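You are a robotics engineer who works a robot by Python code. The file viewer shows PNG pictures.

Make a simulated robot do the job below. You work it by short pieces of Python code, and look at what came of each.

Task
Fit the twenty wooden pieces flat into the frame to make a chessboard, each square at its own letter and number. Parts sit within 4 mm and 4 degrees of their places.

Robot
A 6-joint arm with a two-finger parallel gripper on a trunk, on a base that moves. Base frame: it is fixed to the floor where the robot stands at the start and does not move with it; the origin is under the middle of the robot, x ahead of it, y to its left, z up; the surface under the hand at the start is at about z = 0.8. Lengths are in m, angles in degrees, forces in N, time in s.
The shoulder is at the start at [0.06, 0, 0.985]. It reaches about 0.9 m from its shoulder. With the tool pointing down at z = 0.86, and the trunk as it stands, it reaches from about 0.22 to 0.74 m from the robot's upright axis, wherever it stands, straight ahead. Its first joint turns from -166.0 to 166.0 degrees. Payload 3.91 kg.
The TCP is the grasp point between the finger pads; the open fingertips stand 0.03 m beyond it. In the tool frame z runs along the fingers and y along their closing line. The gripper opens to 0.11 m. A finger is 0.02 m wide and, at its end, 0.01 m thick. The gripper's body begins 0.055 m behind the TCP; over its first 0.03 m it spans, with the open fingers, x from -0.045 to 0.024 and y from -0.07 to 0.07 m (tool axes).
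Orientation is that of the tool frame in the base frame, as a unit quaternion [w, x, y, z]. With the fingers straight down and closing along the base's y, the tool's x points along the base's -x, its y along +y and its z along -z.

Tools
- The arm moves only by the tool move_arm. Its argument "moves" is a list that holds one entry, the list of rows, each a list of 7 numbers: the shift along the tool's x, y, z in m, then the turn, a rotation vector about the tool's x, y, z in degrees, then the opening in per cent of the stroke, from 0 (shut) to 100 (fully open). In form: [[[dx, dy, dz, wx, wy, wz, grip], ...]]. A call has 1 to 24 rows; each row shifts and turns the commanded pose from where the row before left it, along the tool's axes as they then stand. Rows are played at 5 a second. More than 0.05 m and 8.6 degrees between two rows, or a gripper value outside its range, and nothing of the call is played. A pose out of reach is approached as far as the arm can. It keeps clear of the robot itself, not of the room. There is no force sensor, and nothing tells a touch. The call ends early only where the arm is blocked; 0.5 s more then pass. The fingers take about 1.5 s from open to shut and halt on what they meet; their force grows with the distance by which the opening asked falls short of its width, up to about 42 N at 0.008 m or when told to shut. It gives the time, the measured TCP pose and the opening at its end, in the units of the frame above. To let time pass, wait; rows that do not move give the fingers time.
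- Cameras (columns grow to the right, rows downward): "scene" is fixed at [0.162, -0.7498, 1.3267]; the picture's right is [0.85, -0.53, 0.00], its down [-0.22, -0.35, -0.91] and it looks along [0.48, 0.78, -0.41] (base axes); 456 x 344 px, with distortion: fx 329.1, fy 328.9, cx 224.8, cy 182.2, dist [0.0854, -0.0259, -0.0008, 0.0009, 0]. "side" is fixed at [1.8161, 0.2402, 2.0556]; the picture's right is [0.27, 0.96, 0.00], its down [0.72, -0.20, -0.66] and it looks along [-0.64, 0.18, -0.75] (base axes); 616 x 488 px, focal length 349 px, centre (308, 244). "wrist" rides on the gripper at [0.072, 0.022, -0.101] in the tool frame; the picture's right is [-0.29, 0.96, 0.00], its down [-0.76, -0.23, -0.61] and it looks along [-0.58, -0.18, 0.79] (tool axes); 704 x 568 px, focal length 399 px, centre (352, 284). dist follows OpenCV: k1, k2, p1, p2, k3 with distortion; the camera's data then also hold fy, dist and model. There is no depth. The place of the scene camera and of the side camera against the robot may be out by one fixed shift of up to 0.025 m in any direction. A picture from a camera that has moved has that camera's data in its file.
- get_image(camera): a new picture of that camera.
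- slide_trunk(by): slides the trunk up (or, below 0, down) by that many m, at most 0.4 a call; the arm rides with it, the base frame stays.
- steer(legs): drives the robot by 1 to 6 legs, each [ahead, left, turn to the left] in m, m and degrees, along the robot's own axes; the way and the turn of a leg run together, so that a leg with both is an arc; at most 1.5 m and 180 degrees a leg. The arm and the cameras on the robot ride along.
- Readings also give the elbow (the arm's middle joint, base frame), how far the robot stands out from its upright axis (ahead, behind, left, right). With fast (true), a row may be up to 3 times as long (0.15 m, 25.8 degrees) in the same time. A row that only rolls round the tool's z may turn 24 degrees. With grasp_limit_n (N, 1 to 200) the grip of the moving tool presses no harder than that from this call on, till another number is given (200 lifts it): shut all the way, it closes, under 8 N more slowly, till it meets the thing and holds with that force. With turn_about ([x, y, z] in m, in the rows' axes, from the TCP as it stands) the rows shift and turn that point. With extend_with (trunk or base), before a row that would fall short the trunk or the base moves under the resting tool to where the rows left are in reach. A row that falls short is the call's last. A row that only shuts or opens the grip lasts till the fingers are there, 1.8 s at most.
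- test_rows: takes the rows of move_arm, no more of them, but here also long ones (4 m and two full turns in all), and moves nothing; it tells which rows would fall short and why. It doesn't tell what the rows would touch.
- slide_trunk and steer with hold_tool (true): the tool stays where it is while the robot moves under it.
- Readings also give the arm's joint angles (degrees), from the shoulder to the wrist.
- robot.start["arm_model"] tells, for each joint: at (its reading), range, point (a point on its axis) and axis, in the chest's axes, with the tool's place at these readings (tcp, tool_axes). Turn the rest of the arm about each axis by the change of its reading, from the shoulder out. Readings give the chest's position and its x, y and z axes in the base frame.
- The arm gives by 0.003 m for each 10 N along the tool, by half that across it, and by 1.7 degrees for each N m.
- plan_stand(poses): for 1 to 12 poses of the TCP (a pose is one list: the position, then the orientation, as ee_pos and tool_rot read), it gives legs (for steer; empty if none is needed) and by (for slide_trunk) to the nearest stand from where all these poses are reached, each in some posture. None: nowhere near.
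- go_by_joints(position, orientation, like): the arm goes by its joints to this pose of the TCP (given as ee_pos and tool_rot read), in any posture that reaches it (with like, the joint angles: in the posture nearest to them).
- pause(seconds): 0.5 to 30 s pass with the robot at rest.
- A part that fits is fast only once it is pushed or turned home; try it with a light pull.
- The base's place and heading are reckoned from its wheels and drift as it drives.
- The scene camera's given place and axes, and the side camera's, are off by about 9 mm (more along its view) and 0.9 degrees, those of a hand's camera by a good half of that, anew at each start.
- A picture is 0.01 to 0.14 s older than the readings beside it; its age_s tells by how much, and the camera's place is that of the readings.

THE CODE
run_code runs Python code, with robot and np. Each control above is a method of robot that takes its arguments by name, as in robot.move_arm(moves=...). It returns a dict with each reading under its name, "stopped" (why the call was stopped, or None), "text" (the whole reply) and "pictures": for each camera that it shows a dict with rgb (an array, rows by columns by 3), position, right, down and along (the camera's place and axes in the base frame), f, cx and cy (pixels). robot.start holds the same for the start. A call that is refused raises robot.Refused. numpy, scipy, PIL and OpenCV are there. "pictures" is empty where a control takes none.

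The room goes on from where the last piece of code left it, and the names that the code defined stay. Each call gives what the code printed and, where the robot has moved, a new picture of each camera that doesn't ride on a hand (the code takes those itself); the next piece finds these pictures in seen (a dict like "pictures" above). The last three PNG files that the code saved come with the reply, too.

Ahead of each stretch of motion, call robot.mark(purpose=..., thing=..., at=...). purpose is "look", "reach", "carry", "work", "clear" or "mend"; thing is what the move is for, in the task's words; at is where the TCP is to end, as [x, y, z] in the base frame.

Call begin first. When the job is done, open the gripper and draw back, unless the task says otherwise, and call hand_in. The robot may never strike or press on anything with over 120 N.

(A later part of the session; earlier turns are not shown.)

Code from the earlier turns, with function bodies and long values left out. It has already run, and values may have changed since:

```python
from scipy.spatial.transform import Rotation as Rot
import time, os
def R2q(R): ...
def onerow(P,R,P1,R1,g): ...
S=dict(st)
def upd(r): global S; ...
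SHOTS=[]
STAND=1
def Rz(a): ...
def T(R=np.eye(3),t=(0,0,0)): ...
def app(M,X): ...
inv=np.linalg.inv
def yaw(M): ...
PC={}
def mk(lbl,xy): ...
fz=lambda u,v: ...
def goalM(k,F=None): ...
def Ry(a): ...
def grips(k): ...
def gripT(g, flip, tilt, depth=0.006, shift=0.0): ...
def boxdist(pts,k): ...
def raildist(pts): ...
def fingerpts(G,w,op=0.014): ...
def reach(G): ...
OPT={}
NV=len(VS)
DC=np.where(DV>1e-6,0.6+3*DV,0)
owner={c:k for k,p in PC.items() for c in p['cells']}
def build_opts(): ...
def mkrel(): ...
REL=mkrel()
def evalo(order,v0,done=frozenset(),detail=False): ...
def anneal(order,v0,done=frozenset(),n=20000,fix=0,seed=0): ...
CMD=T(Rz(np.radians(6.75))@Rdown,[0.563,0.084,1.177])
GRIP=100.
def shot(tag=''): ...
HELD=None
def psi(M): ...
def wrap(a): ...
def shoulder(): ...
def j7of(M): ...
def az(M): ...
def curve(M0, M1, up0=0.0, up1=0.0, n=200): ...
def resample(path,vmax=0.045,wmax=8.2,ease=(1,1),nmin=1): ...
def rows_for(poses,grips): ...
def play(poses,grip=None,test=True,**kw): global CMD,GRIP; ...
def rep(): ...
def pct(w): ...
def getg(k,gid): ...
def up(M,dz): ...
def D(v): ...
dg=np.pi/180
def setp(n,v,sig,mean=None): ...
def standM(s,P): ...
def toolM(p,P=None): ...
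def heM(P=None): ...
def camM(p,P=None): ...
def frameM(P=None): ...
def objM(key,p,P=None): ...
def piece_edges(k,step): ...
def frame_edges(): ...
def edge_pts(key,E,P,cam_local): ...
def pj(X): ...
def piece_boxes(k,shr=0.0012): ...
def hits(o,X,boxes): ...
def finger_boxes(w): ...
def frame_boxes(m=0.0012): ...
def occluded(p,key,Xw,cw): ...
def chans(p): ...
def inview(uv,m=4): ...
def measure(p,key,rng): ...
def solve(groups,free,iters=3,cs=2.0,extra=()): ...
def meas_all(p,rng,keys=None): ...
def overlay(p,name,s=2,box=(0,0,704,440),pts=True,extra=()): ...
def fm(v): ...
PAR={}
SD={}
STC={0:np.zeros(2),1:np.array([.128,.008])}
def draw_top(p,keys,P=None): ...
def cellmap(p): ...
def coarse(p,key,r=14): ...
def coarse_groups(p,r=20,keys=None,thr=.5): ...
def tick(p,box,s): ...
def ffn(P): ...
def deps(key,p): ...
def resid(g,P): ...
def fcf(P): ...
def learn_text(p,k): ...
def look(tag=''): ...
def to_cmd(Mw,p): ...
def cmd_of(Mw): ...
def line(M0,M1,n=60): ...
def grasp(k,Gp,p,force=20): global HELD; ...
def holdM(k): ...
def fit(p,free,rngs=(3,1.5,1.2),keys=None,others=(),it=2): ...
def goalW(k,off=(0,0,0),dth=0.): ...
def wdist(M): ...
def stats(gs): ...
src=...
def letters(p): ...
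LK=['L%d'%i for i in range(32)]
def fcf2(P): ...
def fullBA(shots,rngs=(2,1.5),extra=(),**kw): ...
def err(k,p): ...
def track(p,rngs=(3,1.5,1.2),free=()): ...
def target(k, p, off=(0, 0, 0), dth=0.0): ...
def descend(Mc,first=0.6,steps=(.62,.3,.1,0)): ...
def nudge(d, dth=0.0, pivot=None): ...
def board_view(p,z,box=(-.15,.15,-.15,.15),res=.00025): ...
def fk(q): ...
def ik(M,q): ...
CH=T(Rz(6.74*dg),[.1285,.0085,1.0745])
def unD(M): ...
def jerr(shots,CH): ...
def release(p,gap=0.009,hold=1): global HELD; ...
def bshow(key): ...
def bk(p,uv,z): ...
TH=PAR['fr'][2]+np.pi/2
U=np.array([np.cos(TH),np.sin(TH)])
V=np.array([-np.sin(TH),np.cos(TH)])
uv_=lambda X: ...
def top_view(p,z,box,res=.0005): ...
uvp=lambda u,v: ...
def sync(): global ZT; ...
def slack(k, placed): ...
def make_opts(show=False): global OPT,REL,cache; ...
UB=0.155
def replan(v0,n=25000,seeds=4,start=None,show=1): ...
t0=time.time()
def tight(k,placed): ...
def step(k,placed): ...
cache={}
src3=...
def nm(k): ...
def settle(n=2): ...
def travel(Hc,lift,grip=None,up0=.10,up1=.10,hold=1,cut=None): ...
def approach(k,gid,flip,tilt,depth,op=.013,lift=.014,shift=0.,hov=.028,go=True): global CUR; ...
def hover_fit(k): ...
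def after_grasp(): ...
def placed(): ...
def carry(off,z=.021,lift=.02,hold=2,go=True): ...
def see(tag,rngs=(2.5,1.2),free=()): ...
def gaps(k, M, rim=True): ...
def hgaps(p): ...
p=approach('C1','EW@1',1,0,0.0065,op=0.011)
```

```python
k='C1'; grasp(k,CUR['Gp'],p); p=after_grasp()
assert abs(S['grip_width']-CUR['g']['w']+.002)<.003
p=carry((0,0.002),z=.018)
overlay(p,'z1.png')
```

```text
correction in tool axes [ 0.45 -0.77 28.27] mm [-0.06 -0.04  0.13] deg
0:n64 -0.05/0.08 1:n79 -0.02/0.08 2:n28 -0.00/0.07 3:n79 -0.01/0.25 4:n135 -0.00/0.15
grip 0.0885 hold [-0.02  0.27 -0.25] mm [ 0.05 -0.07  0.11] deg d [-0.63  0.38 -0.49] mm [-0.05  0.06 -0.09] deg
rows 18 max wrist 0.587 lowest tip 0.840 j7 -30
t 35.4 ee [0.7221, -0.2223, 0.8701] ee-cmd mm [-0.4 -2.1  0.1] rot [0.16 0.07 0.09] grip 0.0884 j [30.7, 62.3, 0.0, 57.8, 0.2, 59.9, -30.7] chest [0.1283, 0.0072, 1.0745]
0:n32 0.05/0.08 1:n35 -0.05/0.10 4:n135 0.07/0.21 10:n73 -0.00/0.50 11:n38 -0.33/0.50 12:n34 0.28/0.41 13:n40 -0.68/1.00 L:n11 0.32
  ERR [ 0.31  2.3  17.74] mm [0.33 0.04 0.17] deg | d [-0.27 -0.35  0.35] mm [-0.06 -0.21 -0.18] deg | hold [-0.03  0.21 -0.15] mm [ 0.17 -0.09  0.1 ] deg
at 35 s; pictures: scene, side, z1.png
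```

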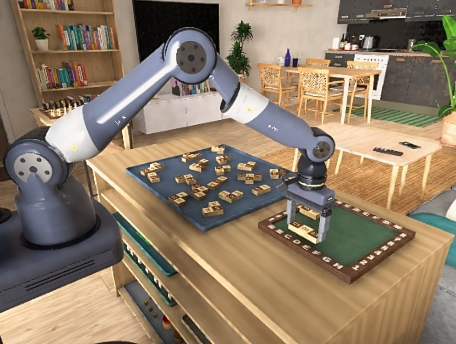

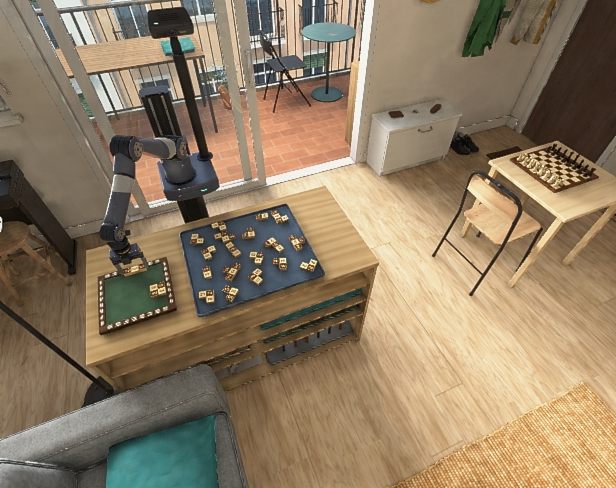

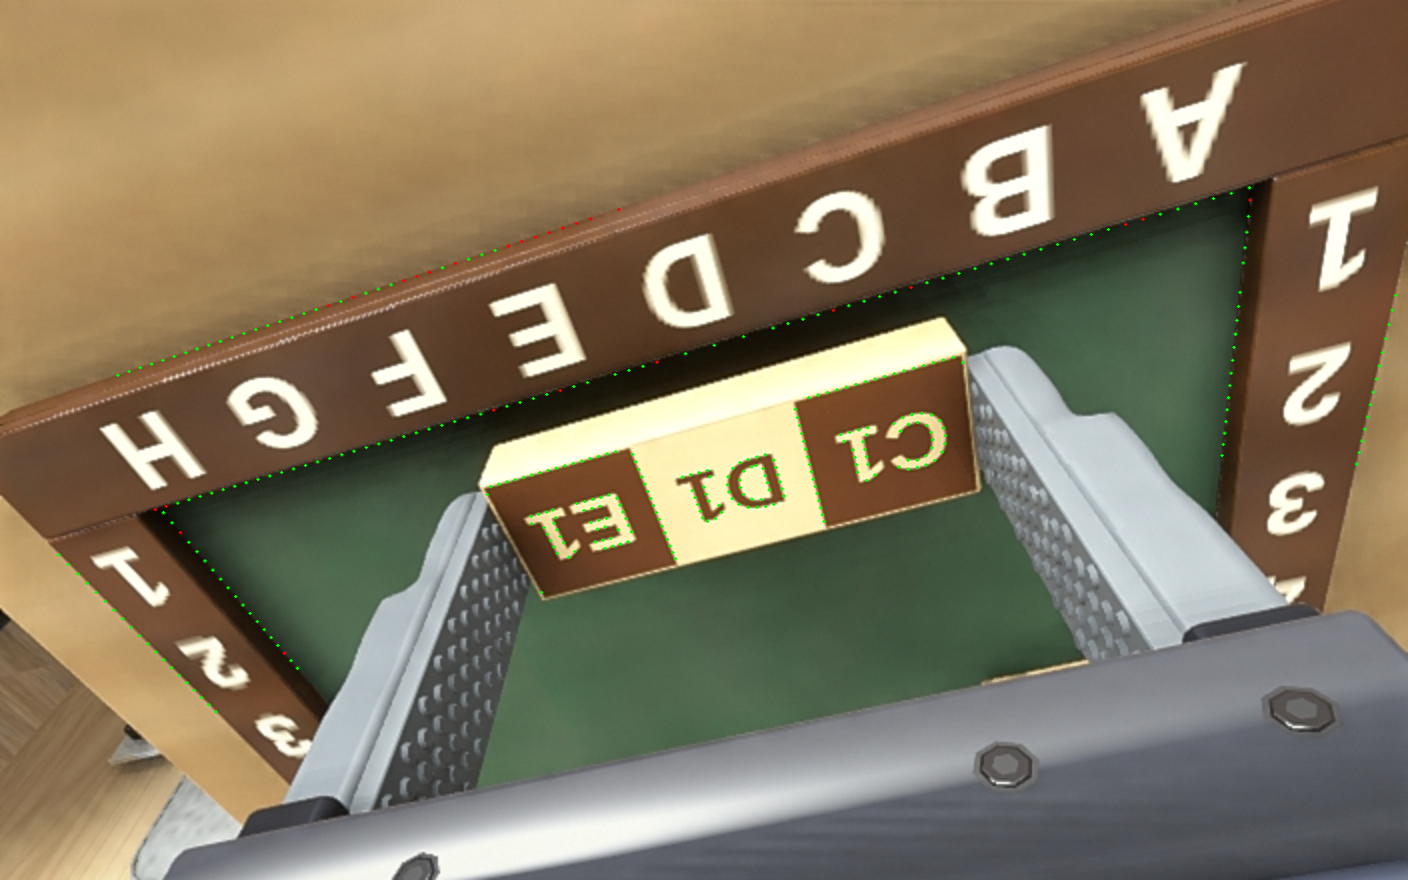

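```python
src=src.replace(",.5,.8,.35],.5)",",.5,.8,.35],np.where(kd==13,2.5,np.where(kd==11,1.6,1.1)))"); exec(src); 
def unD(M): return np.r_[M[:3,3],Rot.from_matrix(M[:3,:3]).as_rotvec()]
SKIP={10,11}
def ba(rngs=(1.5,),new=None,**kw):
    sh=[q for q in SHOTS if q['id'] not in SKIP]
    if new is not None:
        for q in new: meas_all(q,1.3)
        rngs=(0,)
    return fullBA(sh,rngs,**kw)
t0=time.time(); gs=ba((1.5,1.3)); print(time.time()-t0); print(bshow(PC['A5']['key'])); print('ERR',fm(err(k,p)),stats(p['g']+p['L']))
print((np.array([PAR[l] for l in LK])*1e3).round(1).tolist())
def insert(p,off,end=(0,0),z_in=.003,z_end=.0006,hold=2,dth=0.):
    k=HELD; M1=target(k,p,(off[0],off[1],z_in),dth); M2=target(k,p,(end[0],end[1],z_end),dth)
    poses=descend(M1,first=.8,steps=(.62,.22,0))+[line(M1,M2,3)[1],M2]+[M2]*hold
    play(poses); return see('in '+k)
p=insert(p,(0,.0018),(0,0)); print(hgaps(p))
```

```text
0:n1512 0.00/0.13 1:n1597 0.01/0.14 2:n1116 -0.01/0.14 3:n1486 -0.01/0.22 4:n1933 0.01/0.12 10:n670 -0.02/0.30 11:n388 -0.07/0.65 12:n398 0.03/0.31 13:n567 0.01/0.38 L:n87 0.07
he [-6.05 -1.55 -3.08] mm [-0.14  0.35  0.21] deg [0.16 0.18 0.36] mm [0.05 0.05 0.05] deg
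zt [0.82238875] geo [30.    1.15  0.52 15.12  0.    0.55] bias [ 0.   -0.26 -0.1   0.43  0.02  0.    0.    0.    0.    0.   -0.1   0.39 -0.22  0.23]
frame [ 0.8268 -0.2232 -1.4547  0.8281] 6.652705447290089 [119.96 119.94  -7.81  25.38  20.06   0.  ] [0.15 0.15 0.2  0.16 0.97 0.  ]
8.190067529678345
bA513 x -0.10 y 0.02 th -0.15 z -0.00 tilt 0.01 0.01
ERR [ 0.33  2.29 17.87] mm [0.05 0.04 0.15] deg 0:n32 0.08/0.12 1:n35 -0.07/0.11 4:n135 0.08/0.19 10:n73 -0.11/0.42 11:n36 -0.44/0.72 12:n35 0.07/0.11 13:n40 -0.89/1.31 L:n11 0.07
[[0.2, -0.5], [-0.3, 0.0], [-0.8, 0.0], [-0.4, 0.1], [-1.1, 0.1], [-1.4, 1.4], [-0.6, -0.1], [-0.1, 0.3], [0.1, -0.7], [-0.3, -0.1], [-0.8, -0.0], [0.0, 0.0], [0.0, 0.0], [0.0, 0.0], [0.0, 0.0], [0.0, 0.0], [0.2, -0.8], [0.2, -0.6], [0.5, -0.0], [0.9, -0.3], [0.1, 0.1], [-0.2, -0.1], [0.4, 1.9], [-0.0, -0.1], [-0.2, -0.8], [-0.3, -0.4], [0.1, -0.1], [0.0, 0.0], [-0.6, -0.1], [0.0, 0.0], [0.0, 0.0], [0.0, 0.0]]
0:n32 0.06/0.09 1:n35 -0.05/0.11 4:n135 0.07/0.19 10:n46 -0.37/0.57 11:n32 -0.35/0.66 12:n19 0.08/0.12 13:n47 -0.87/1.29 L:n9 0.11
  ERR [-0.55 -0.38  0.96] mm [ 0.01 -0.    0.15] deg | d [ 0.14  0.06 -0.11] mm [-0.09 -0.02 -0.31] deg | hold [-0.03  0.31 -0.29] mm [ 0.1  -0.12  0.09] deg
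{'S:rim': -0.04}
at 37 s; pictures: scene, side
```

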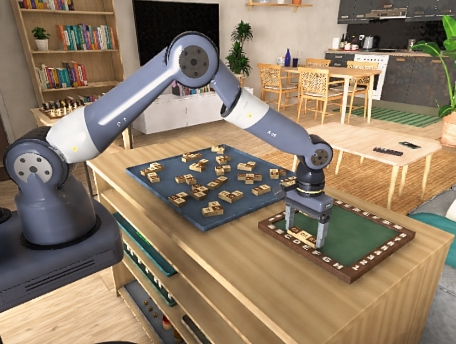

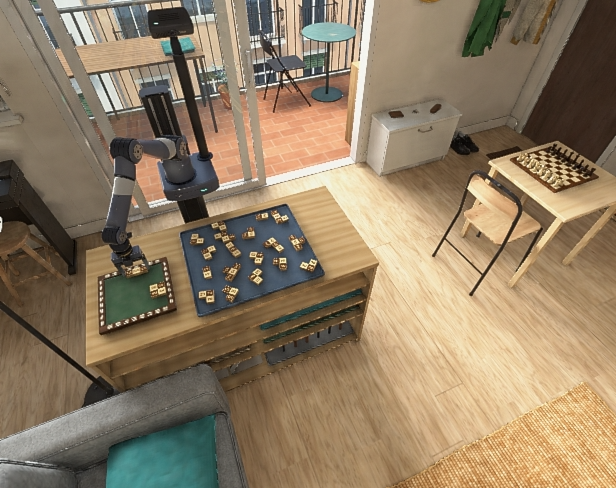

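```python
def fine(p,end=(0,0),z=.0004,hold=2,gain=1.,dth=0.):
    e=err(HELD,p); Mc=nudge([gain*(end[0]-e[0]),gain*(end[1]-e[1]),z-e[2]],dth-e[5]); play([Mc]*(1+hold)); q=see('fine '+HELD); print('  ',hgaps(q)); return q
p=fine(p,(0,-.0002))
jerr(SHOTS[14:],CH)
```

```text
0:n32 0.05/0.07 1:n35 -0.05/0.08 4:n135 0.06/0.18 10:n47 -0.41/0.63 11:n21 -0.54/0.80 12:n19 0.04/0.06 13:n39 -0.69/1.02 L:n9 0.11
  ERR [ 0.06 -0.21  0.18] mm [ 0.08  0.07 -0.33] deg | d [0.14 0.   0.11] mm [-0.12 -0.01  0.04] deg | hold [-0.03  0.31 -0.28] mm [ 0.17 -0.09  0.1 ] deg
   {'S:rim': 0.02}
14 step  | true-cmd [ 0.003 -0.11   0.214  0.03  -0.117 -0.119] | read-cmd [ 0.08 -0.35  0.5  -0.07 -0.27 -0.04]
15 step [ 0.04  3.01 -0.45  0.03 -2.49  0.08] | true-cmd [-0.052 -0.037  0.015 -0.053  0.109  0.032] | read-cmd [-0.06 -0.26  0.25 -0.2   0.12 -0.03]
16 step [24.34 -1.79 -1.31  0.01  3.09 72.24] | true-cmd [ 0.054  0.073 -0.115  0.079  0.037 -0.225] | read-cmd [ 0.2  -0.17  0.16  0.2  -0.08 -0.37]
17 step [ 0.07  1.45  0.52 -0.07 -1.95  0.12] | true-cmd [ 0.031 -0.017  0.013  0.099  0.035 -0.391] | read-cmd [ 0.13 -0.32  0.44  0.27 -0.13 -0.59]
18 step [ 0.04  0.12 -0.13  0.    0.02  0.12] | true-cmd [ 0.046  0.021 -0.023  0.132  0.057 -0.081] | read-cmd [ 0.1  -0.24  0.37  0.27 -0.14 -0.21]
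at 38 s; pictures: scene, side
```

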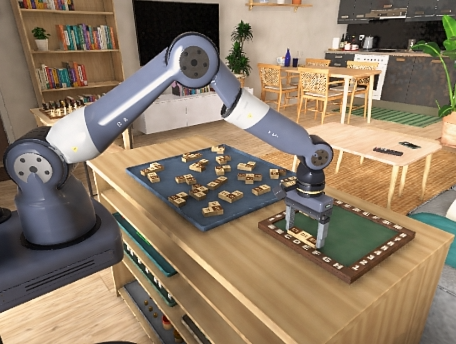

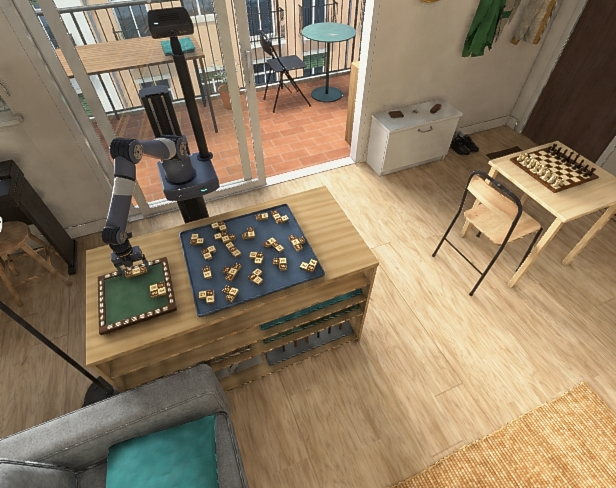

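```python
def let_go(p,gap=.008):
    key=release(p,gap); q=see('released '+key[1:3],(3,1.5,1.2),free=[key]); print(bshow(key),gaps(key[1:3],inv(frameM())@objM(key,None))); return q
p=let_go(p)
p=approach('A1','EW@2',1,0,0.0065)
overlay(p,'z1.png')
```

```text
0:n32 0.01/0.04 1:n64 0.05/0.15 4:n135 0.06/0.20 10:n47 -0.20/0.32 11:n25 -0.69/1.02 12:n17 -0.03/0.04 13:n43 -0.80/1.18 L:n9 0.12
  d [ 0.07  0.49 -0.24] mm [-0.16 -0.03  0.03] deg
bC119 x -0.24 y -0.24 th -0.36 z -0.09 tilt 0.00 0.00 {'S:rim': -0.06}
finger room: rail 0.0307 pieces [(0.0206, 'B7'), (0.0728, 'G1')]
place wrist 0.573 pick wrist 0.401
rows 16 max wrist 0.585 lowest tip 0.844 j7 13
t 42.9 ee [0.552, 0.1744, 0.8739] ee-cmd mm [-0.6 -1.3  0. ] rot [ 0.02 -0.23 -0.08] grip 0.0433 j [-17.0, 41.7, 0.0, 101.4, -0.2, 36.6, 14.2] chest [0.1285, 0.0084, 1.0739]
0:n108 -0.03/0.08 1:n88 -0.12/0.21 2:n105 -0.05/0.19 3:n75 -0.13/0.20
0:n108 -0.03/0.08 1:n88 -0.10/0.18 2:n105 -0.06/0.21 3:n75 -0.12/0.18
text 131 d [ 0.09  0.39 -0.4 ] mm [ 0.06 -0.04 -0.09] deg piece moved [-0.01 -0.04 -0.08]
at 43 s; pictures: scene, side, z1.png
```

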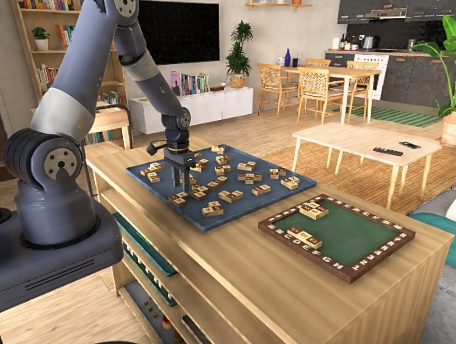

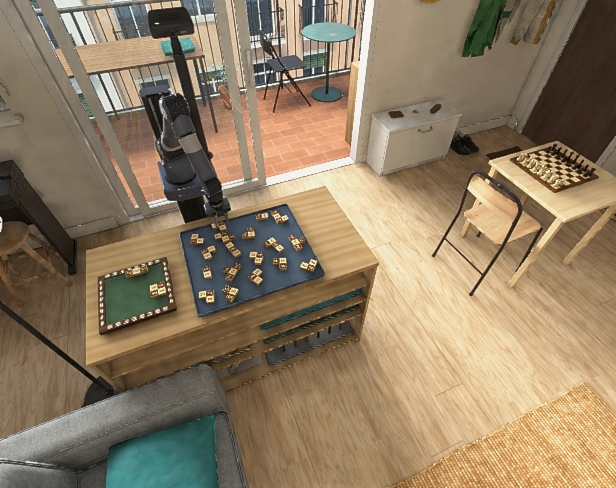

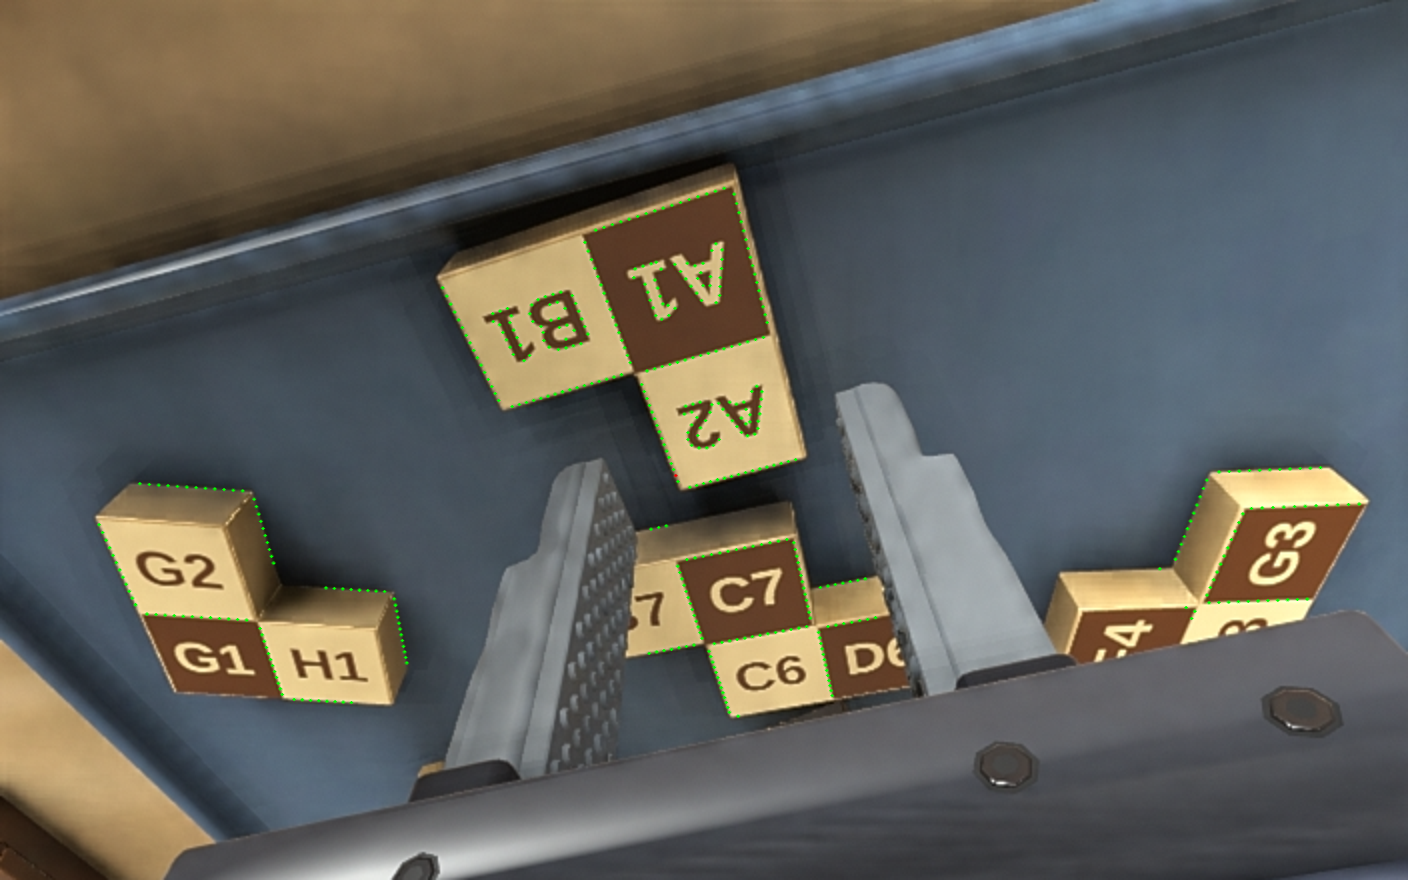

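```python
k='A1'; CUR['Gp']=gripT(CUR['g'],1,0,.006); grasp(k,CUR['Gp'],p); p=after_grasp()
assert abs(S['grip_width']-CUR['g']['w']+.002)<.003
p=carry((-0.001,0.002),z=.020)
print(hgaps(p)); overlay(p,'z1.png')
```

```text
correction in tool axes [-0.07 -0.42 27.89] mm [-0.06  0.04  0.17] deg
0:n69 -0.02/0.07 1:n70 -0.04/0.14 2:n72 -0.06/0.19 3:n62 -0.07/0.15 4:n131 -0.00/0.11
grip 0.0287 hold [-0.01  0.63  0.28] mm [ 0.23  0.08 -0.2 ] deg d [ 0.75  0.2  -0.62] mm [ 0.32  0.06 -0.2 ] deg
rows 15 max wrist 0.574 lowest tip 0.842 j7 -21
t 49.1 ee [0.7412, -0.1281, 0.8735] ee-cmd mm [-0.2 -1.8  1.7] rot [0.19 0.25 0.26] grip 0.0287 j [21.0, 60.4, 0.0, 61.3, -0.2, 58.6, -21.3] chest [0.1273, 0.0075, 1.0748]
0:n65 0.01/0.06 1:n99 0.02/0.11 4:n253 0.06/0.17 10:n8 0.64/0.95 11:n2 -1.23/1.83 12:n28 -0.45/0.67 L:n5 0.20
  ERR [-1.48  2.23 20.61] mm [-0.17  0.13  0.25] deg | d [-0.14  0.56 -0.69] mm [-0.03  0.03 -0.25] deg | hold [0.   0.68 0.2 ] mm [ 0.09  0.18 -0.19] deg
{'E:C1': 2.09, 'S:rim': 2.53, 'W:rim': -1.21}
at 49 s; pictures: scene, side, z1.png
```

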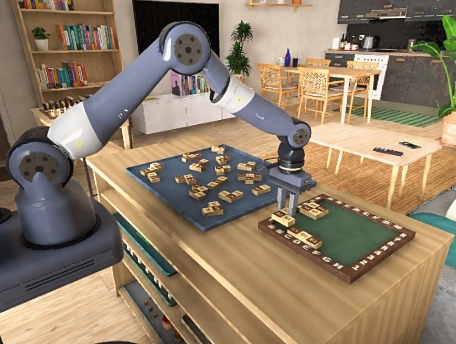

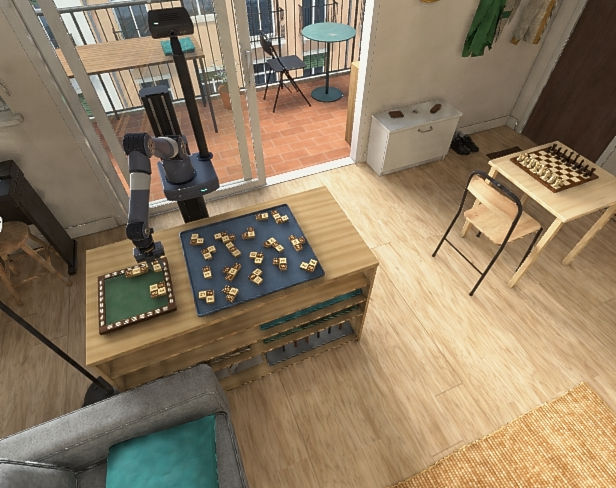

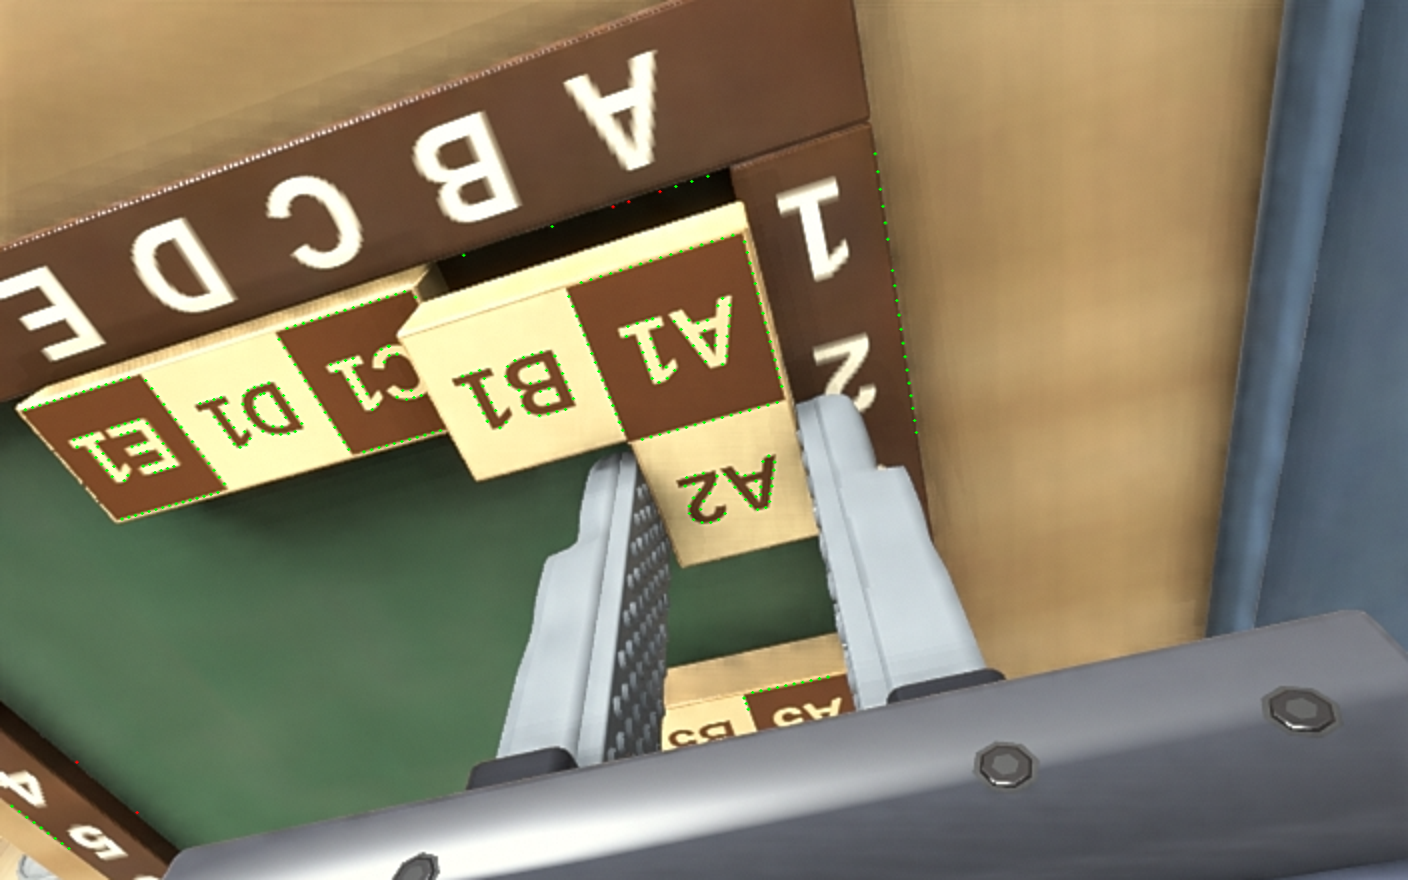

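```python
def target(k,p,off=(0,0,0),dth=0.):
    d=PAR['d%d'%p['id']].copy(); d[5]=.5*d[5]-.03*dg
    return inv(standM(p['stand'],PAR))@goalW(k,off,dth)@inv(holdM(k))@inv(D(d))
def via(p,pts,hold=2,dth=0.):
    poses=[target(HELD,p,np.array(x)*1e-3,dth) for x in pts]; play(poses+[poses[-1]]*hold); q=see('in '+HELD); print('  ',hgaps(q)); return q
p=via(p,[(-.8,1.8,15.5),(-.6,1.6,11.5),(.2,1.5,10.5)])
```

```text
0:n62 -0.00/0.07 1:n89 0.03/0.12 4:n265 0.04/0.15 11:n16 -0.63/0.93 12:n25 -0.57/0.84 L:n5 0.26
  ERR [-0.15  0.98  9.93] mm [-0.01 -0.14 -0.23] deg | d [ 0.31  0.88 -0.06] mm [0.09 0.07 0.08] deg | hold [-0.    0.68  0.22] mm [ 0.11  0.16 -0.18] deg
   {'E:C1': 0.88, 'S:rim': 1.3, 'W:rim': 0.25}
at 50 s; pictures: scene, side
```

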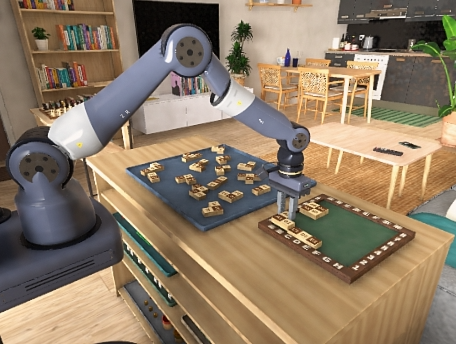

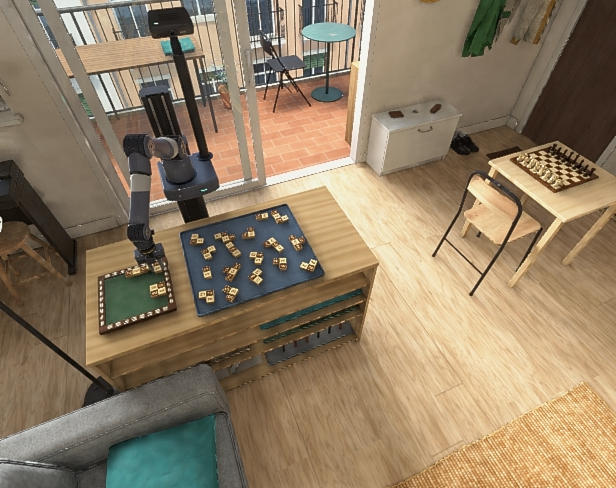

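```python
p=via(p,[(.25,1.2,8.5),(.25,1.0,4),(.1,.5,1.5),(-.3,-.4,.6)])
overlay(p,'z1.png')
```

```text
0:n64 0.01/0.07 1:n91 0.08/0.13 4:n266 0.07/0.18 11:n10 -0.51/0.76 12:n22 -0.69/1.02 L:n5 0.20
  ERR [-0.05 -0.24  0.78] mm [ 0.03 -0.11 -0.2 ] deg | d [ 0.14  0.61 -0.26] mm [0.19 0.04 0.21] deg | hold [0.   0.68 0.2 ] mm [ 0.11  0.16 -0.19] deg
   {'E:C1': 0.77, 'S:rim': 0.11, 'W:rim': 0.35}
at 52 s; pictures: scene, side, z1.png
```

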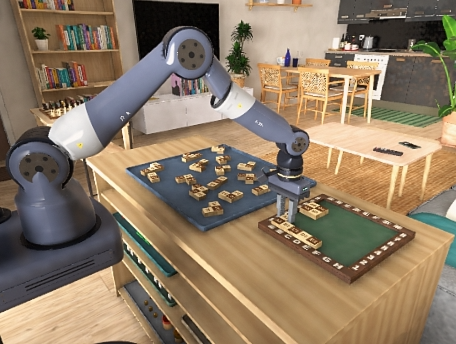

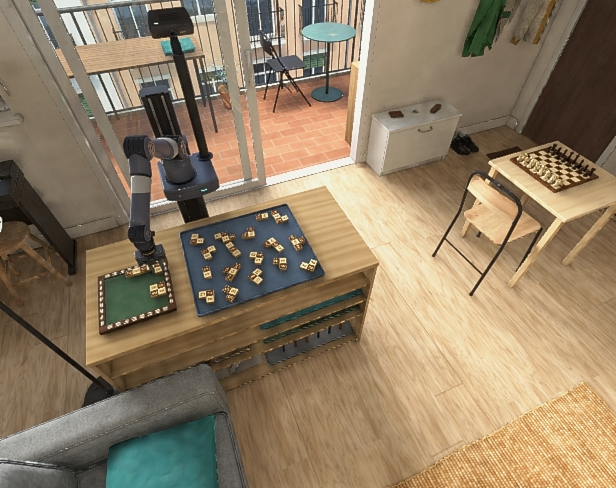

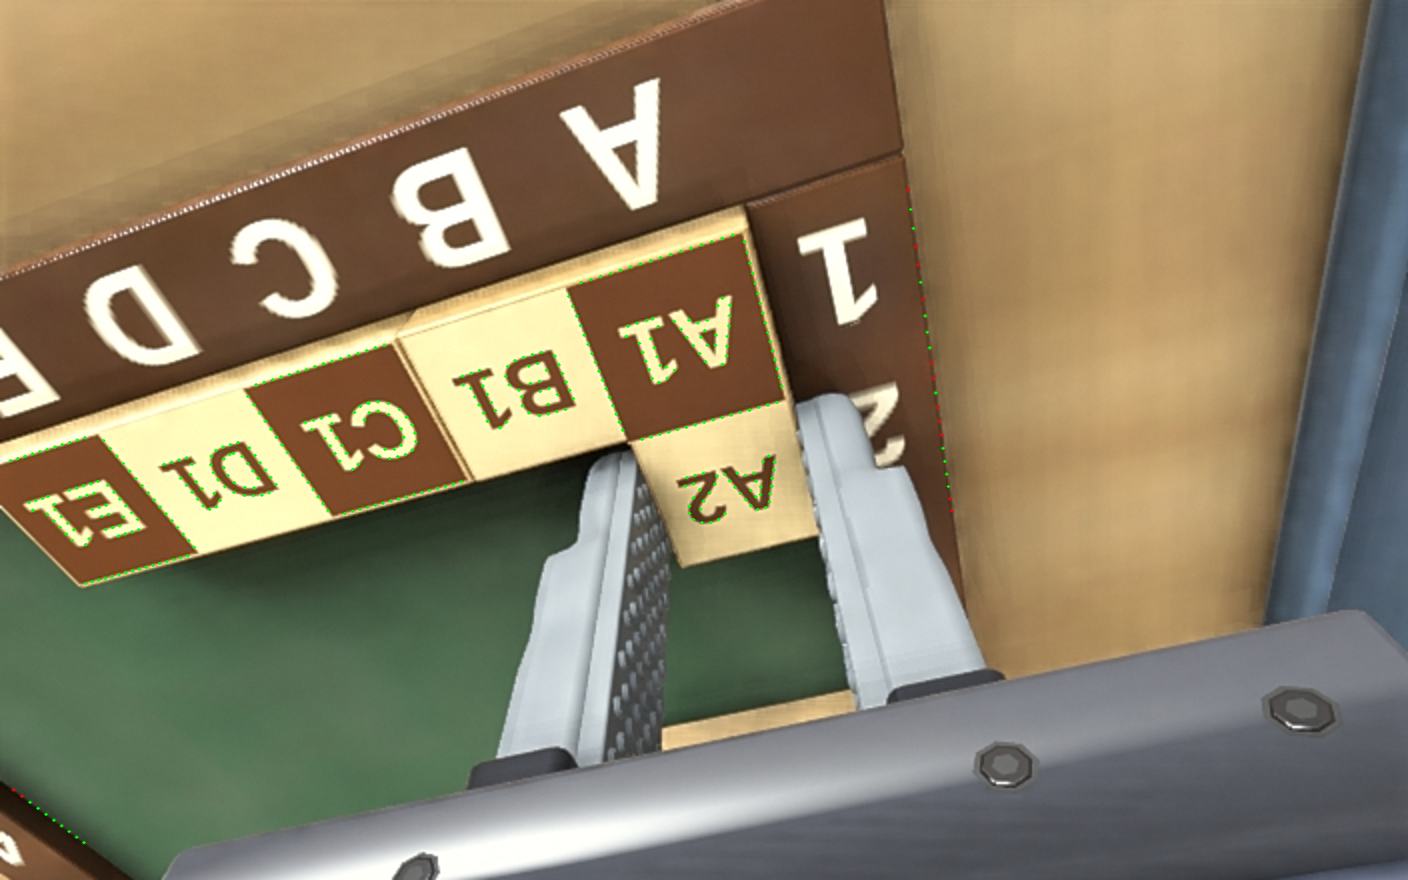

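```python
src4=r'''
def chestM():
    a=np.array(S['chest axes']); return T(Rz(np.arctan2(a[0,1],a[0,0])),[*S['chest position'][:2],0])
def shoulder(): return app(BASE,[.06,0,0])[:2]
def base_uvh():
    B=standM(STAND,PAR)@BASE; return B[:2,3]@U,B[:2,3]@V,yaw(B)-TH
def leg_to(v,u=None):
    u=UB if u is None else u; u0,v0,h=base_uvh(); d=Rz(-h)[:2,:2]@np.array([u-u0,v-v0]); tn=-h if abs(h)>.7*dg else 0.
    d=Rz(-tn/2)[:2,:2]@d
    return [float(d[0]),float(d[1]),float(tn/dg)]
def legM(leg): return T(Rz(leg[2]*dg),Rz(leg[2]*dg/2)@np.array([leg[0],leg[1],0]))
def drive(leg):
    global CMD,BASE,STAND
    r=upd(robot.steer(legs=[leg])); Bn=chestM(); Sold=standM(STAND,PAR)
    print('drove',np.round(leg,4),'odometry',fm(unD(inv(BASE)@Bn)),'stopped',r['stopped'],'t',r['time'])
    CMD=Bn@inv(BASE)@CMD; BASE=Bn; STAND+=1; STC[STAND]=BASE[:2,3].copy(); c=np.r_[STC[STAND],.8]
    v=unD(T(t=-c)@Sold@T(t=c)); v[2:5]=0; s=.002+.02*np.hypot(leg[0],leg[1])
    setp('st%d'%STAND,v,[s,s,.0003,.04*dg,.04*dg,(.2+1.5*np.hypot(leg[0],leg[1]))*dg])
    if r['stopped']: raise RuntimeError(r['text'])
def pre_drive(Mc,leg): return BASE@inv(BASE@legM(leg))@Mc
def approach_drive(k,gid,flip,tilt,depth,v,op=.013,lift=.014,shift=0.,hov=.05,u=None):
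    global CUR
    sync(); g=getg(k,gid); Gp=gripT(g,flip,tilt,depth,shift); Gw=objM('t'+k,None)@Gp; leg=leg_to(v,u)
    fp=fingerpts(Gw,g['w'],op); print('finger room: rail %.4f'%raildist(fp),'pieces',sorted((round(float(boxdist(fp,j)),4),j) for j in PC if j!=k and PC[j]['state']=='tray')[:2])
    Hc=pre_drive(cmd_of(up(Gw,hov)),leg); CUR=dict(k=k,g=g,Gp=Gp,op=op)
    print('pick wrist %.3f'%wdist(pre_drive(cmd_of(Gw),leg)),'leg',leg)
    poses,gs=travel(Hc,lift,pct(g['w']+op),up1=.04,hold=0)
    robot.mark(purpose='reach',thing=nm(k),at=cmd_of(Gw)[:3,3].tolist())
    play(poses,gs); drive(leg); rep(); return hover_fit(k,True)
def hover_fit(k,moved=False):
    p=look('hover '+k); d='d%d'%p['id']; st_=['st%d'%STAND] if moved else []; tks=[x for x in p['keys'] if x[0]=='t']
    own=['t'+k] if SD['t'+k][0]>.0007 else []
    for r in ((40,12) if moved else (16,)):
        ex=coarse_groups(p,r,tks); solve([],[d]+own+st_,4,extra=ex)
    print(fit(p,[d]+own+st_,(3,1.5))); before=PAR['t'+k].copy()
    print(fit(p,[d,'t'+k]+st_,(1.5,1.2))); print('text',learn_text(p,k),'d',fm(PAR[d]),'piece moved',((PAR['t'+k]-before)*[1e3,1e3,1/dg]).round(2))
    fit(p,[d,'t'+k]+st_,(1.2,))
    if moved: print('stand',fm(PAR[st_[0]]),'base u,v,h',np.round(base_uvh(),4))
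    return p
'''
exec(src4); BASE=T(Rz(6.74*dg),[.1285,.0083,0])
p=let_go(p)
gs=ba(new=SHOTS[17:],quiet=True); print([bshow(q['key']) for q in PC.values() if q['state']=='board'],(PAR['fg']*1e3).round(2))
p=approach_drive('B2','EW@3',1,16,0.0105,0.0,hov=.035)
overlay(p,'z1.png')
```

```text
0:n64 0.02/0.08 1:n107 0.07/0.13 4:n266 0.03/0.15 11:n10 -0.66/0.98 12:n14 -1.00/1.48 13:n5 1.33/1.97 L:n5 0.24
  d [ 0.67  0.43 -0.58] mm [0.17 0.07 0.2 ] deg
bA125 x -0.14 y -0.46 th -0.10 z -0.08 tilt -0.00 0.00 {'E:C1': 0.85, 'S:rim': -0.06, 'W:rim': 0.28}
['bA125 x -0.24 y -0.55 th -0.10 z -0.03 tilt 0.00 0.00', 'bC119 x -0.28 y -0.35 th -0.35 z -0.04 tilt -0.01 0.05', 'bA513 x -0.29 y 0.11 th -0.13 z 0.04 tilt 0.01 -0.00'] [120.19 120.13  -7.8   25.52  20.3    0.  ]
finger room: rail 0.0213 pieces [(0.0264, 'C3'), (0.0879, 'B4')]
pick wrist 0.677 leg [0.026413843627640692, 0.006659325340970118, 0.0]
rows 11 max wrist 0.676 lowest tip 0.850 j7 8
drove [0.0264 0.0067 0.    ] odometry [26.64  6.42  0.  ] mm [ 0.    0.   -0.01] deg stopped None t 56.2
t 56.2 ee [0.9417, 0.0747, 0.8789] ee-cmd mm [-2.5 -0.9  0.4] rot [-0.18  0.25  0.36] grip 0.0436 j [2.1, 79.1, 0.0, 22.3, -2.6, 62.8, 9.2] chest [0.1542, 0.0178, 1.0748]
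0:n64 0.11/0.21 1:n100 -0.05/0.26 2:n80 -0.08/0.13 3:n73 -0.15/0.23 10:n2 0.18/0.26 11:n3 -0.01/0.11 12:n8 -0.41/0.61
0:n64 0.13/0.20 1:n99 0.06/0.20 2:n80 -0.04/0.16 3:n73 -0.05/0.15 10:n2 0.07/0.21 11:n3 -1.00/1.48 12:n8 -1.26/1.87
text 148 d [ 0.05 -0.17 -0.06] mm [ 0.02 -0.05 -0.21] deg piece moved [0.19 0.19 0.05]
stand [-0.99 -2.3   0.01] mm [-0.   -0.01  0.25] deg base u,v,h [ 0.154  -0.0025  0.0054]
at 56 s; pictures: scene, side, z1.png
```

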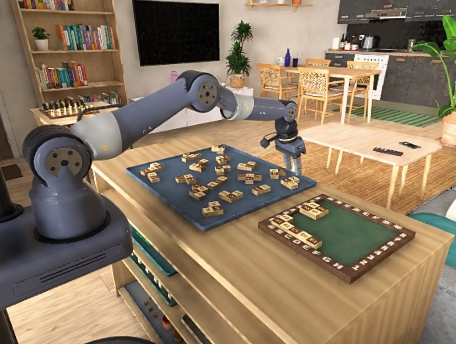

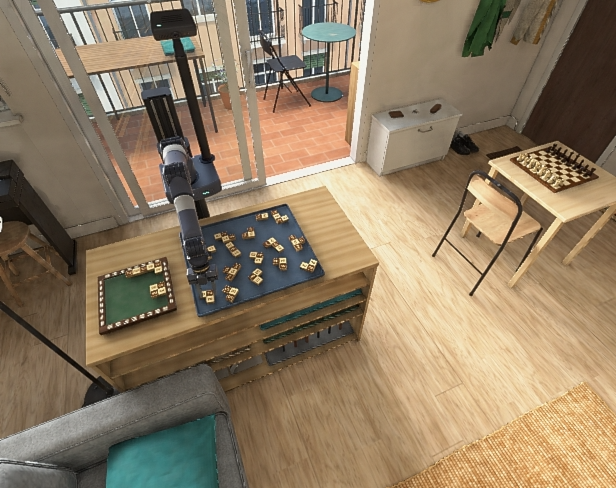

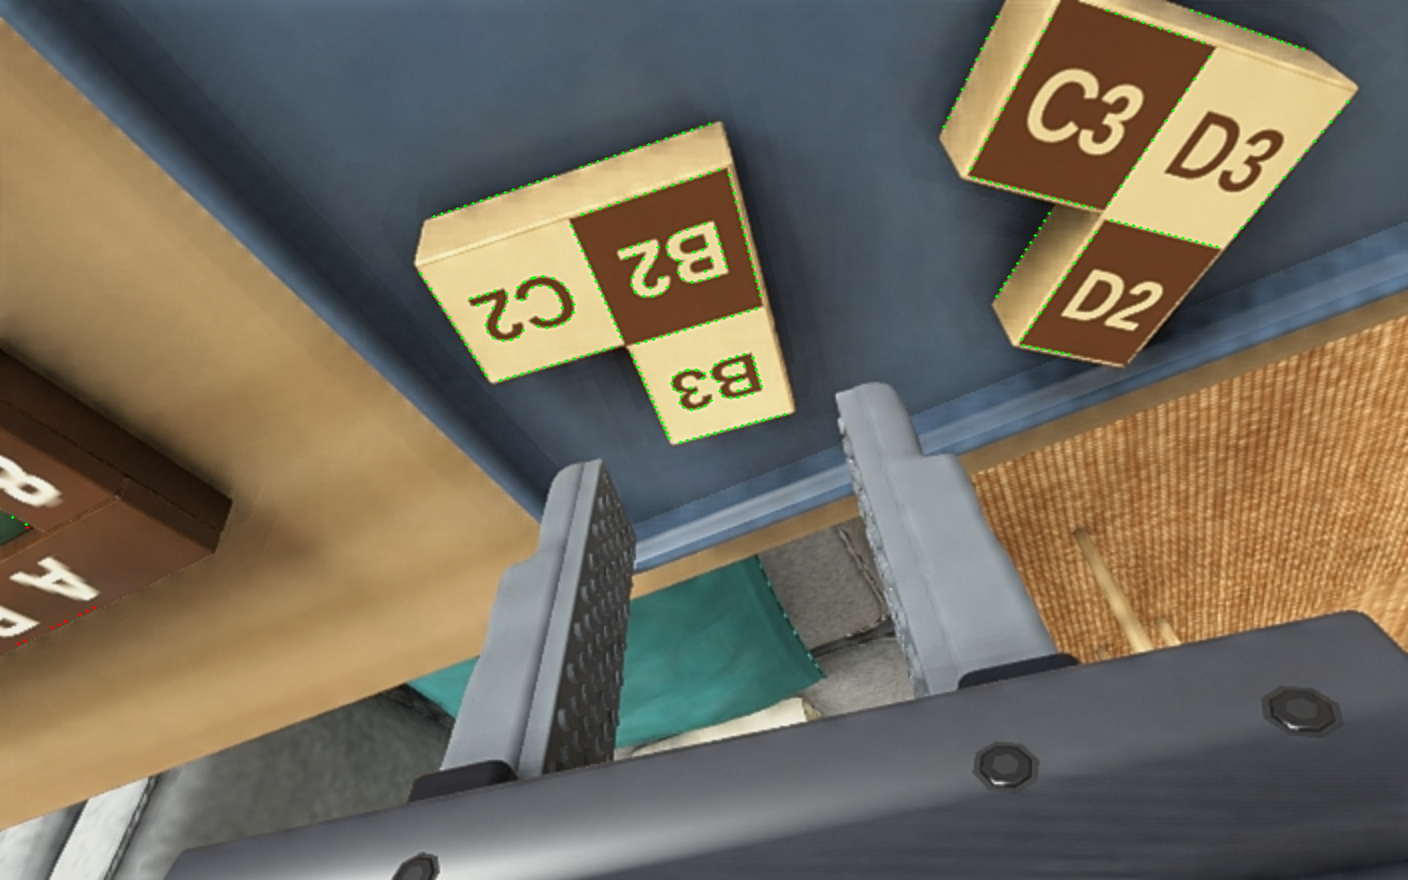

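```python
k='B2'; CUR['Gp']=gripT(CUR['g'],1,16,.0105,-.001); grasp(k,CUR['Gp'],p); p=after_grasp()
assert abs(S['grip_width']-CUR['g']['w']+.002)<.003
p=carry((0.0015,0.0015),z=.020)
print(hgaps(p)); overlay(p,'z1.png')
```

```text
correction in tool axes [ 7.51 -0.34 34.38] mm [0.03 0.06 0.4 ] deg
0:n64 0.12/0.18 1:n96 0.07/0.15 2:n54 -0.02/0.14 3:n55 -0.12/0.42 4:n148 -0.04/0.12 12:n6 -1.56/2.31
grip 0.0284 hold [-0.01 -0.47 -0.01] mm [ 0.04 -0.23 -0.09] deg d [ 0.09 -0.25  0.29] mm [-0.16 -0.08 -0.13] deg
rows 14 max wrist 0.679 lowest tip 0.840 j7 -27
t 61.7 ee [0.7677, -0.1589, 0.8697] ee-cmd mm [-1.1 -2.   0.7] rot [-0.14  0.28  0.11] grip 0.0285 j [27.5, 57.0, 0.0, 71.1, 11.7, 38.5, -35.6] chest [0.1534, 0.016, 1.0748]
0:n101 0.05/0.10 1:n132 0.09/0.17 4:n423 0.00/0.16 11:n60 -0.67/1.06 12:n82 0.12/0.22 L:n7 0.62
  ERR [ 2.81  1.33 19.81] mm [-0.29  0.   -0.2 ] deg | d [ 0.14 -1.35  0.18] mm [0.08 0.23 0.19] deg | hold [-0.01 -0.44 -0.04] mm [-0.02 -0.21 -0.09] deg
{'S:A1': 2.85, 'S:C1': 2.33, 'W:A1': 3.95}
at 62 s; pictures: scene, side, z1.png
```

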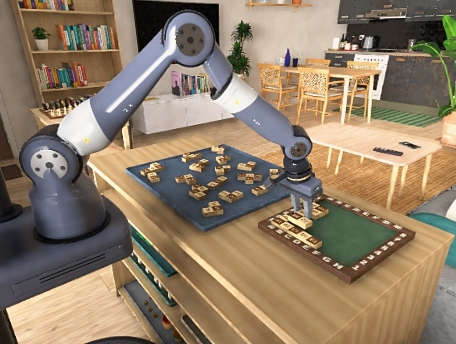

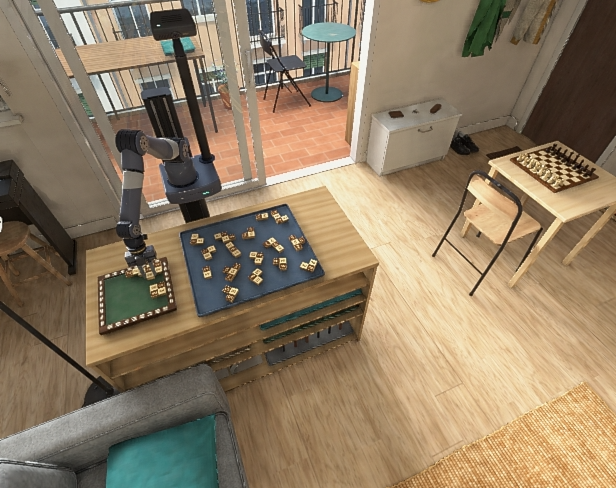

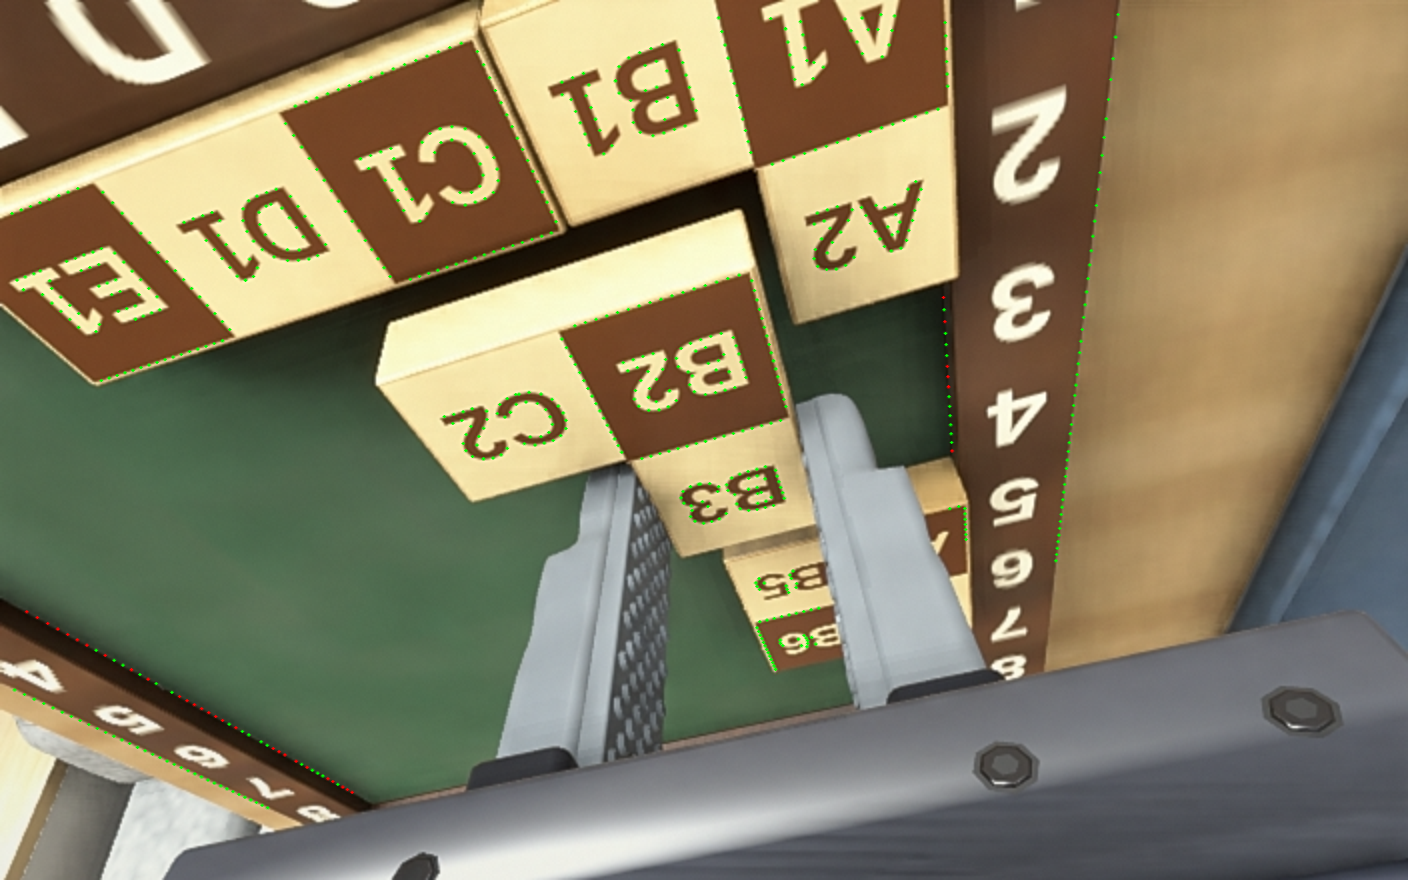

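```python
gs=ba(new=SHOTS[26:],quiet=True); print(fm(err(k,p)),[bshow(q['key']) for q in PC.values() if q['state']=='board'])
p=via(p,[(1.3,1.3,14),(1.0,1.0,6),(.5,.4,2),(-.15,-.2,.7)])
```

```text
[ 2.81  1.29 19.87] mm [-0.23 -0.02 -0.2 ] deg ['bA125 x -0.23 y -0.54 th -0.11 z -0.04 tilt 0.00 0.00', 'bC119 x -0.27 y -0.35 th -0.35 z -0.04 tilt -0.01 0.05', 'bA513 x -0.31 y 0.13 th -0.13 z 0.03 tilt 0.01 -0.00']
0:n107 0.07/0.12 1:n117 0.08/0.13 4:n425 0.03/0.15 11:n45 -0.63/1.05 12:n64 0.18/0.31 L:n5 0.09
  ERR [-0.39  0.99  1.02] mm [0.37 0.09 0.31] deg | d [-1.3  -0.53 -0.01] mm [-0.1  -0.22 -0.24] deg | hold [-0.01 -0.47 -0.01] mm [-0.03 -0.22 -0.1 ] deg
   {'S:A1': 2.5, 'S:C1': 2.2, 'W:A1': 0.73}
at 63 s; pictures: scene, side
```

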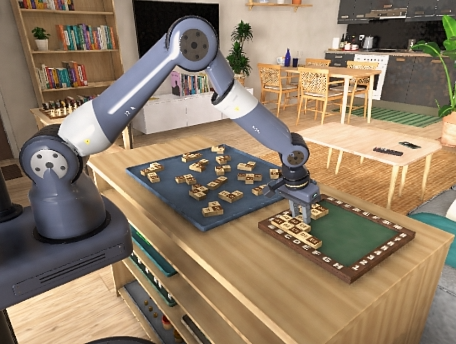

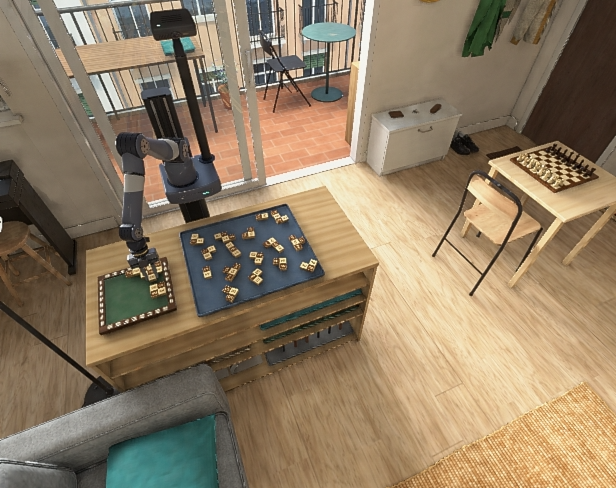

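```python
for i in range(2):
    upd(robot.pause(seconds=0.7)); p=see('pause')
CH=BASE@T(t=[0,0,1.0745]); jerr(SHOTS[26:],CH)
```

```text
0:n107 0.05/0.10 1:n115 0.07/0.14 4:n430 -0.00/0.17 11:n42 -0.67/1.14 12:n64 0.18/0.29 L:n5 0.08
  ERR [-0.35  0.94  1.1 ] mm [0.37 0.09 0.31] deg | d [-1.28 -0.57 -0.1 ] mm [-0.1  -0.21 -0.24] deg | hold [-0.01 -0.47 -0.01] mm [-0.03 -0.22 -0.09] deg
0:n107 0.05/0.12 1:n115 0.08/0.14 4:n430 0.01/0.17 11:n43 -0.67/1.12 12:n64 0.18/0.30 L:n5 0.10
  ERR [-0.35  0.93  1.1 ] mm [0.37 0.08 0.3 ] deg | d [-1.27 -0.57 -0.09] mm [-0.1  -0.21 -0.24] deg | hold [-0.01 -0.47 -0.01] mm [-0.03 -0.23 -0.1 ] deg
26 step  | true-cmd [-0.046 -0.041  0.046 -0.07   0.006 -0.079] | read-cmd [ 0.04 -0.57  0.87  0.09 -0.32 -0.32]
27 step [ 0.05  3.93 -2.03 -0.05 -1.84  0.45] | true-cmd [-0.004 -0.137  0.308  0.064 -0.228  0.001] | read-cmd [ 0.09 -0.8   1.3   0.14 -0.58 -0.27]
28 step [ 25.29 -26.6   51.96  14.77 -23.19 -45.72] | true-cmd [ 0.015  0.115 -0.278 -0.283  0.286  0.351] | read-cmd [ 0.1  -0.   -0.26 -0.33  0.41  0.15]
29 step [-0.14  1.77  0.68  0.99 -2.57 -1.07] | true-cmd [ 0.06   0.077 -0.21   0.344  0.025 -0.558] | read-cmd [ 0.14 -0.08 -0.15  0.28  0.18 -0.78]
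30 step [0. 0. 0. 0. 0. 0.] | true-cmd [ 0.065  0.067 -0.208  0.334  0.039 -0.553] | read-cmd [ 0.14 -0.08 -0.15  0.28  0.18 -0.78]
31 step [0. 0. 0. 0. 0. 0.] | true-cmd [ 0.066  0.067 -0.206  0.337  0.037 -0.557] | read-cmd [ 0.14 -0.08 -0.15  0.28  0.18 -0.78]
at 64 s; pictures: scene, side
```

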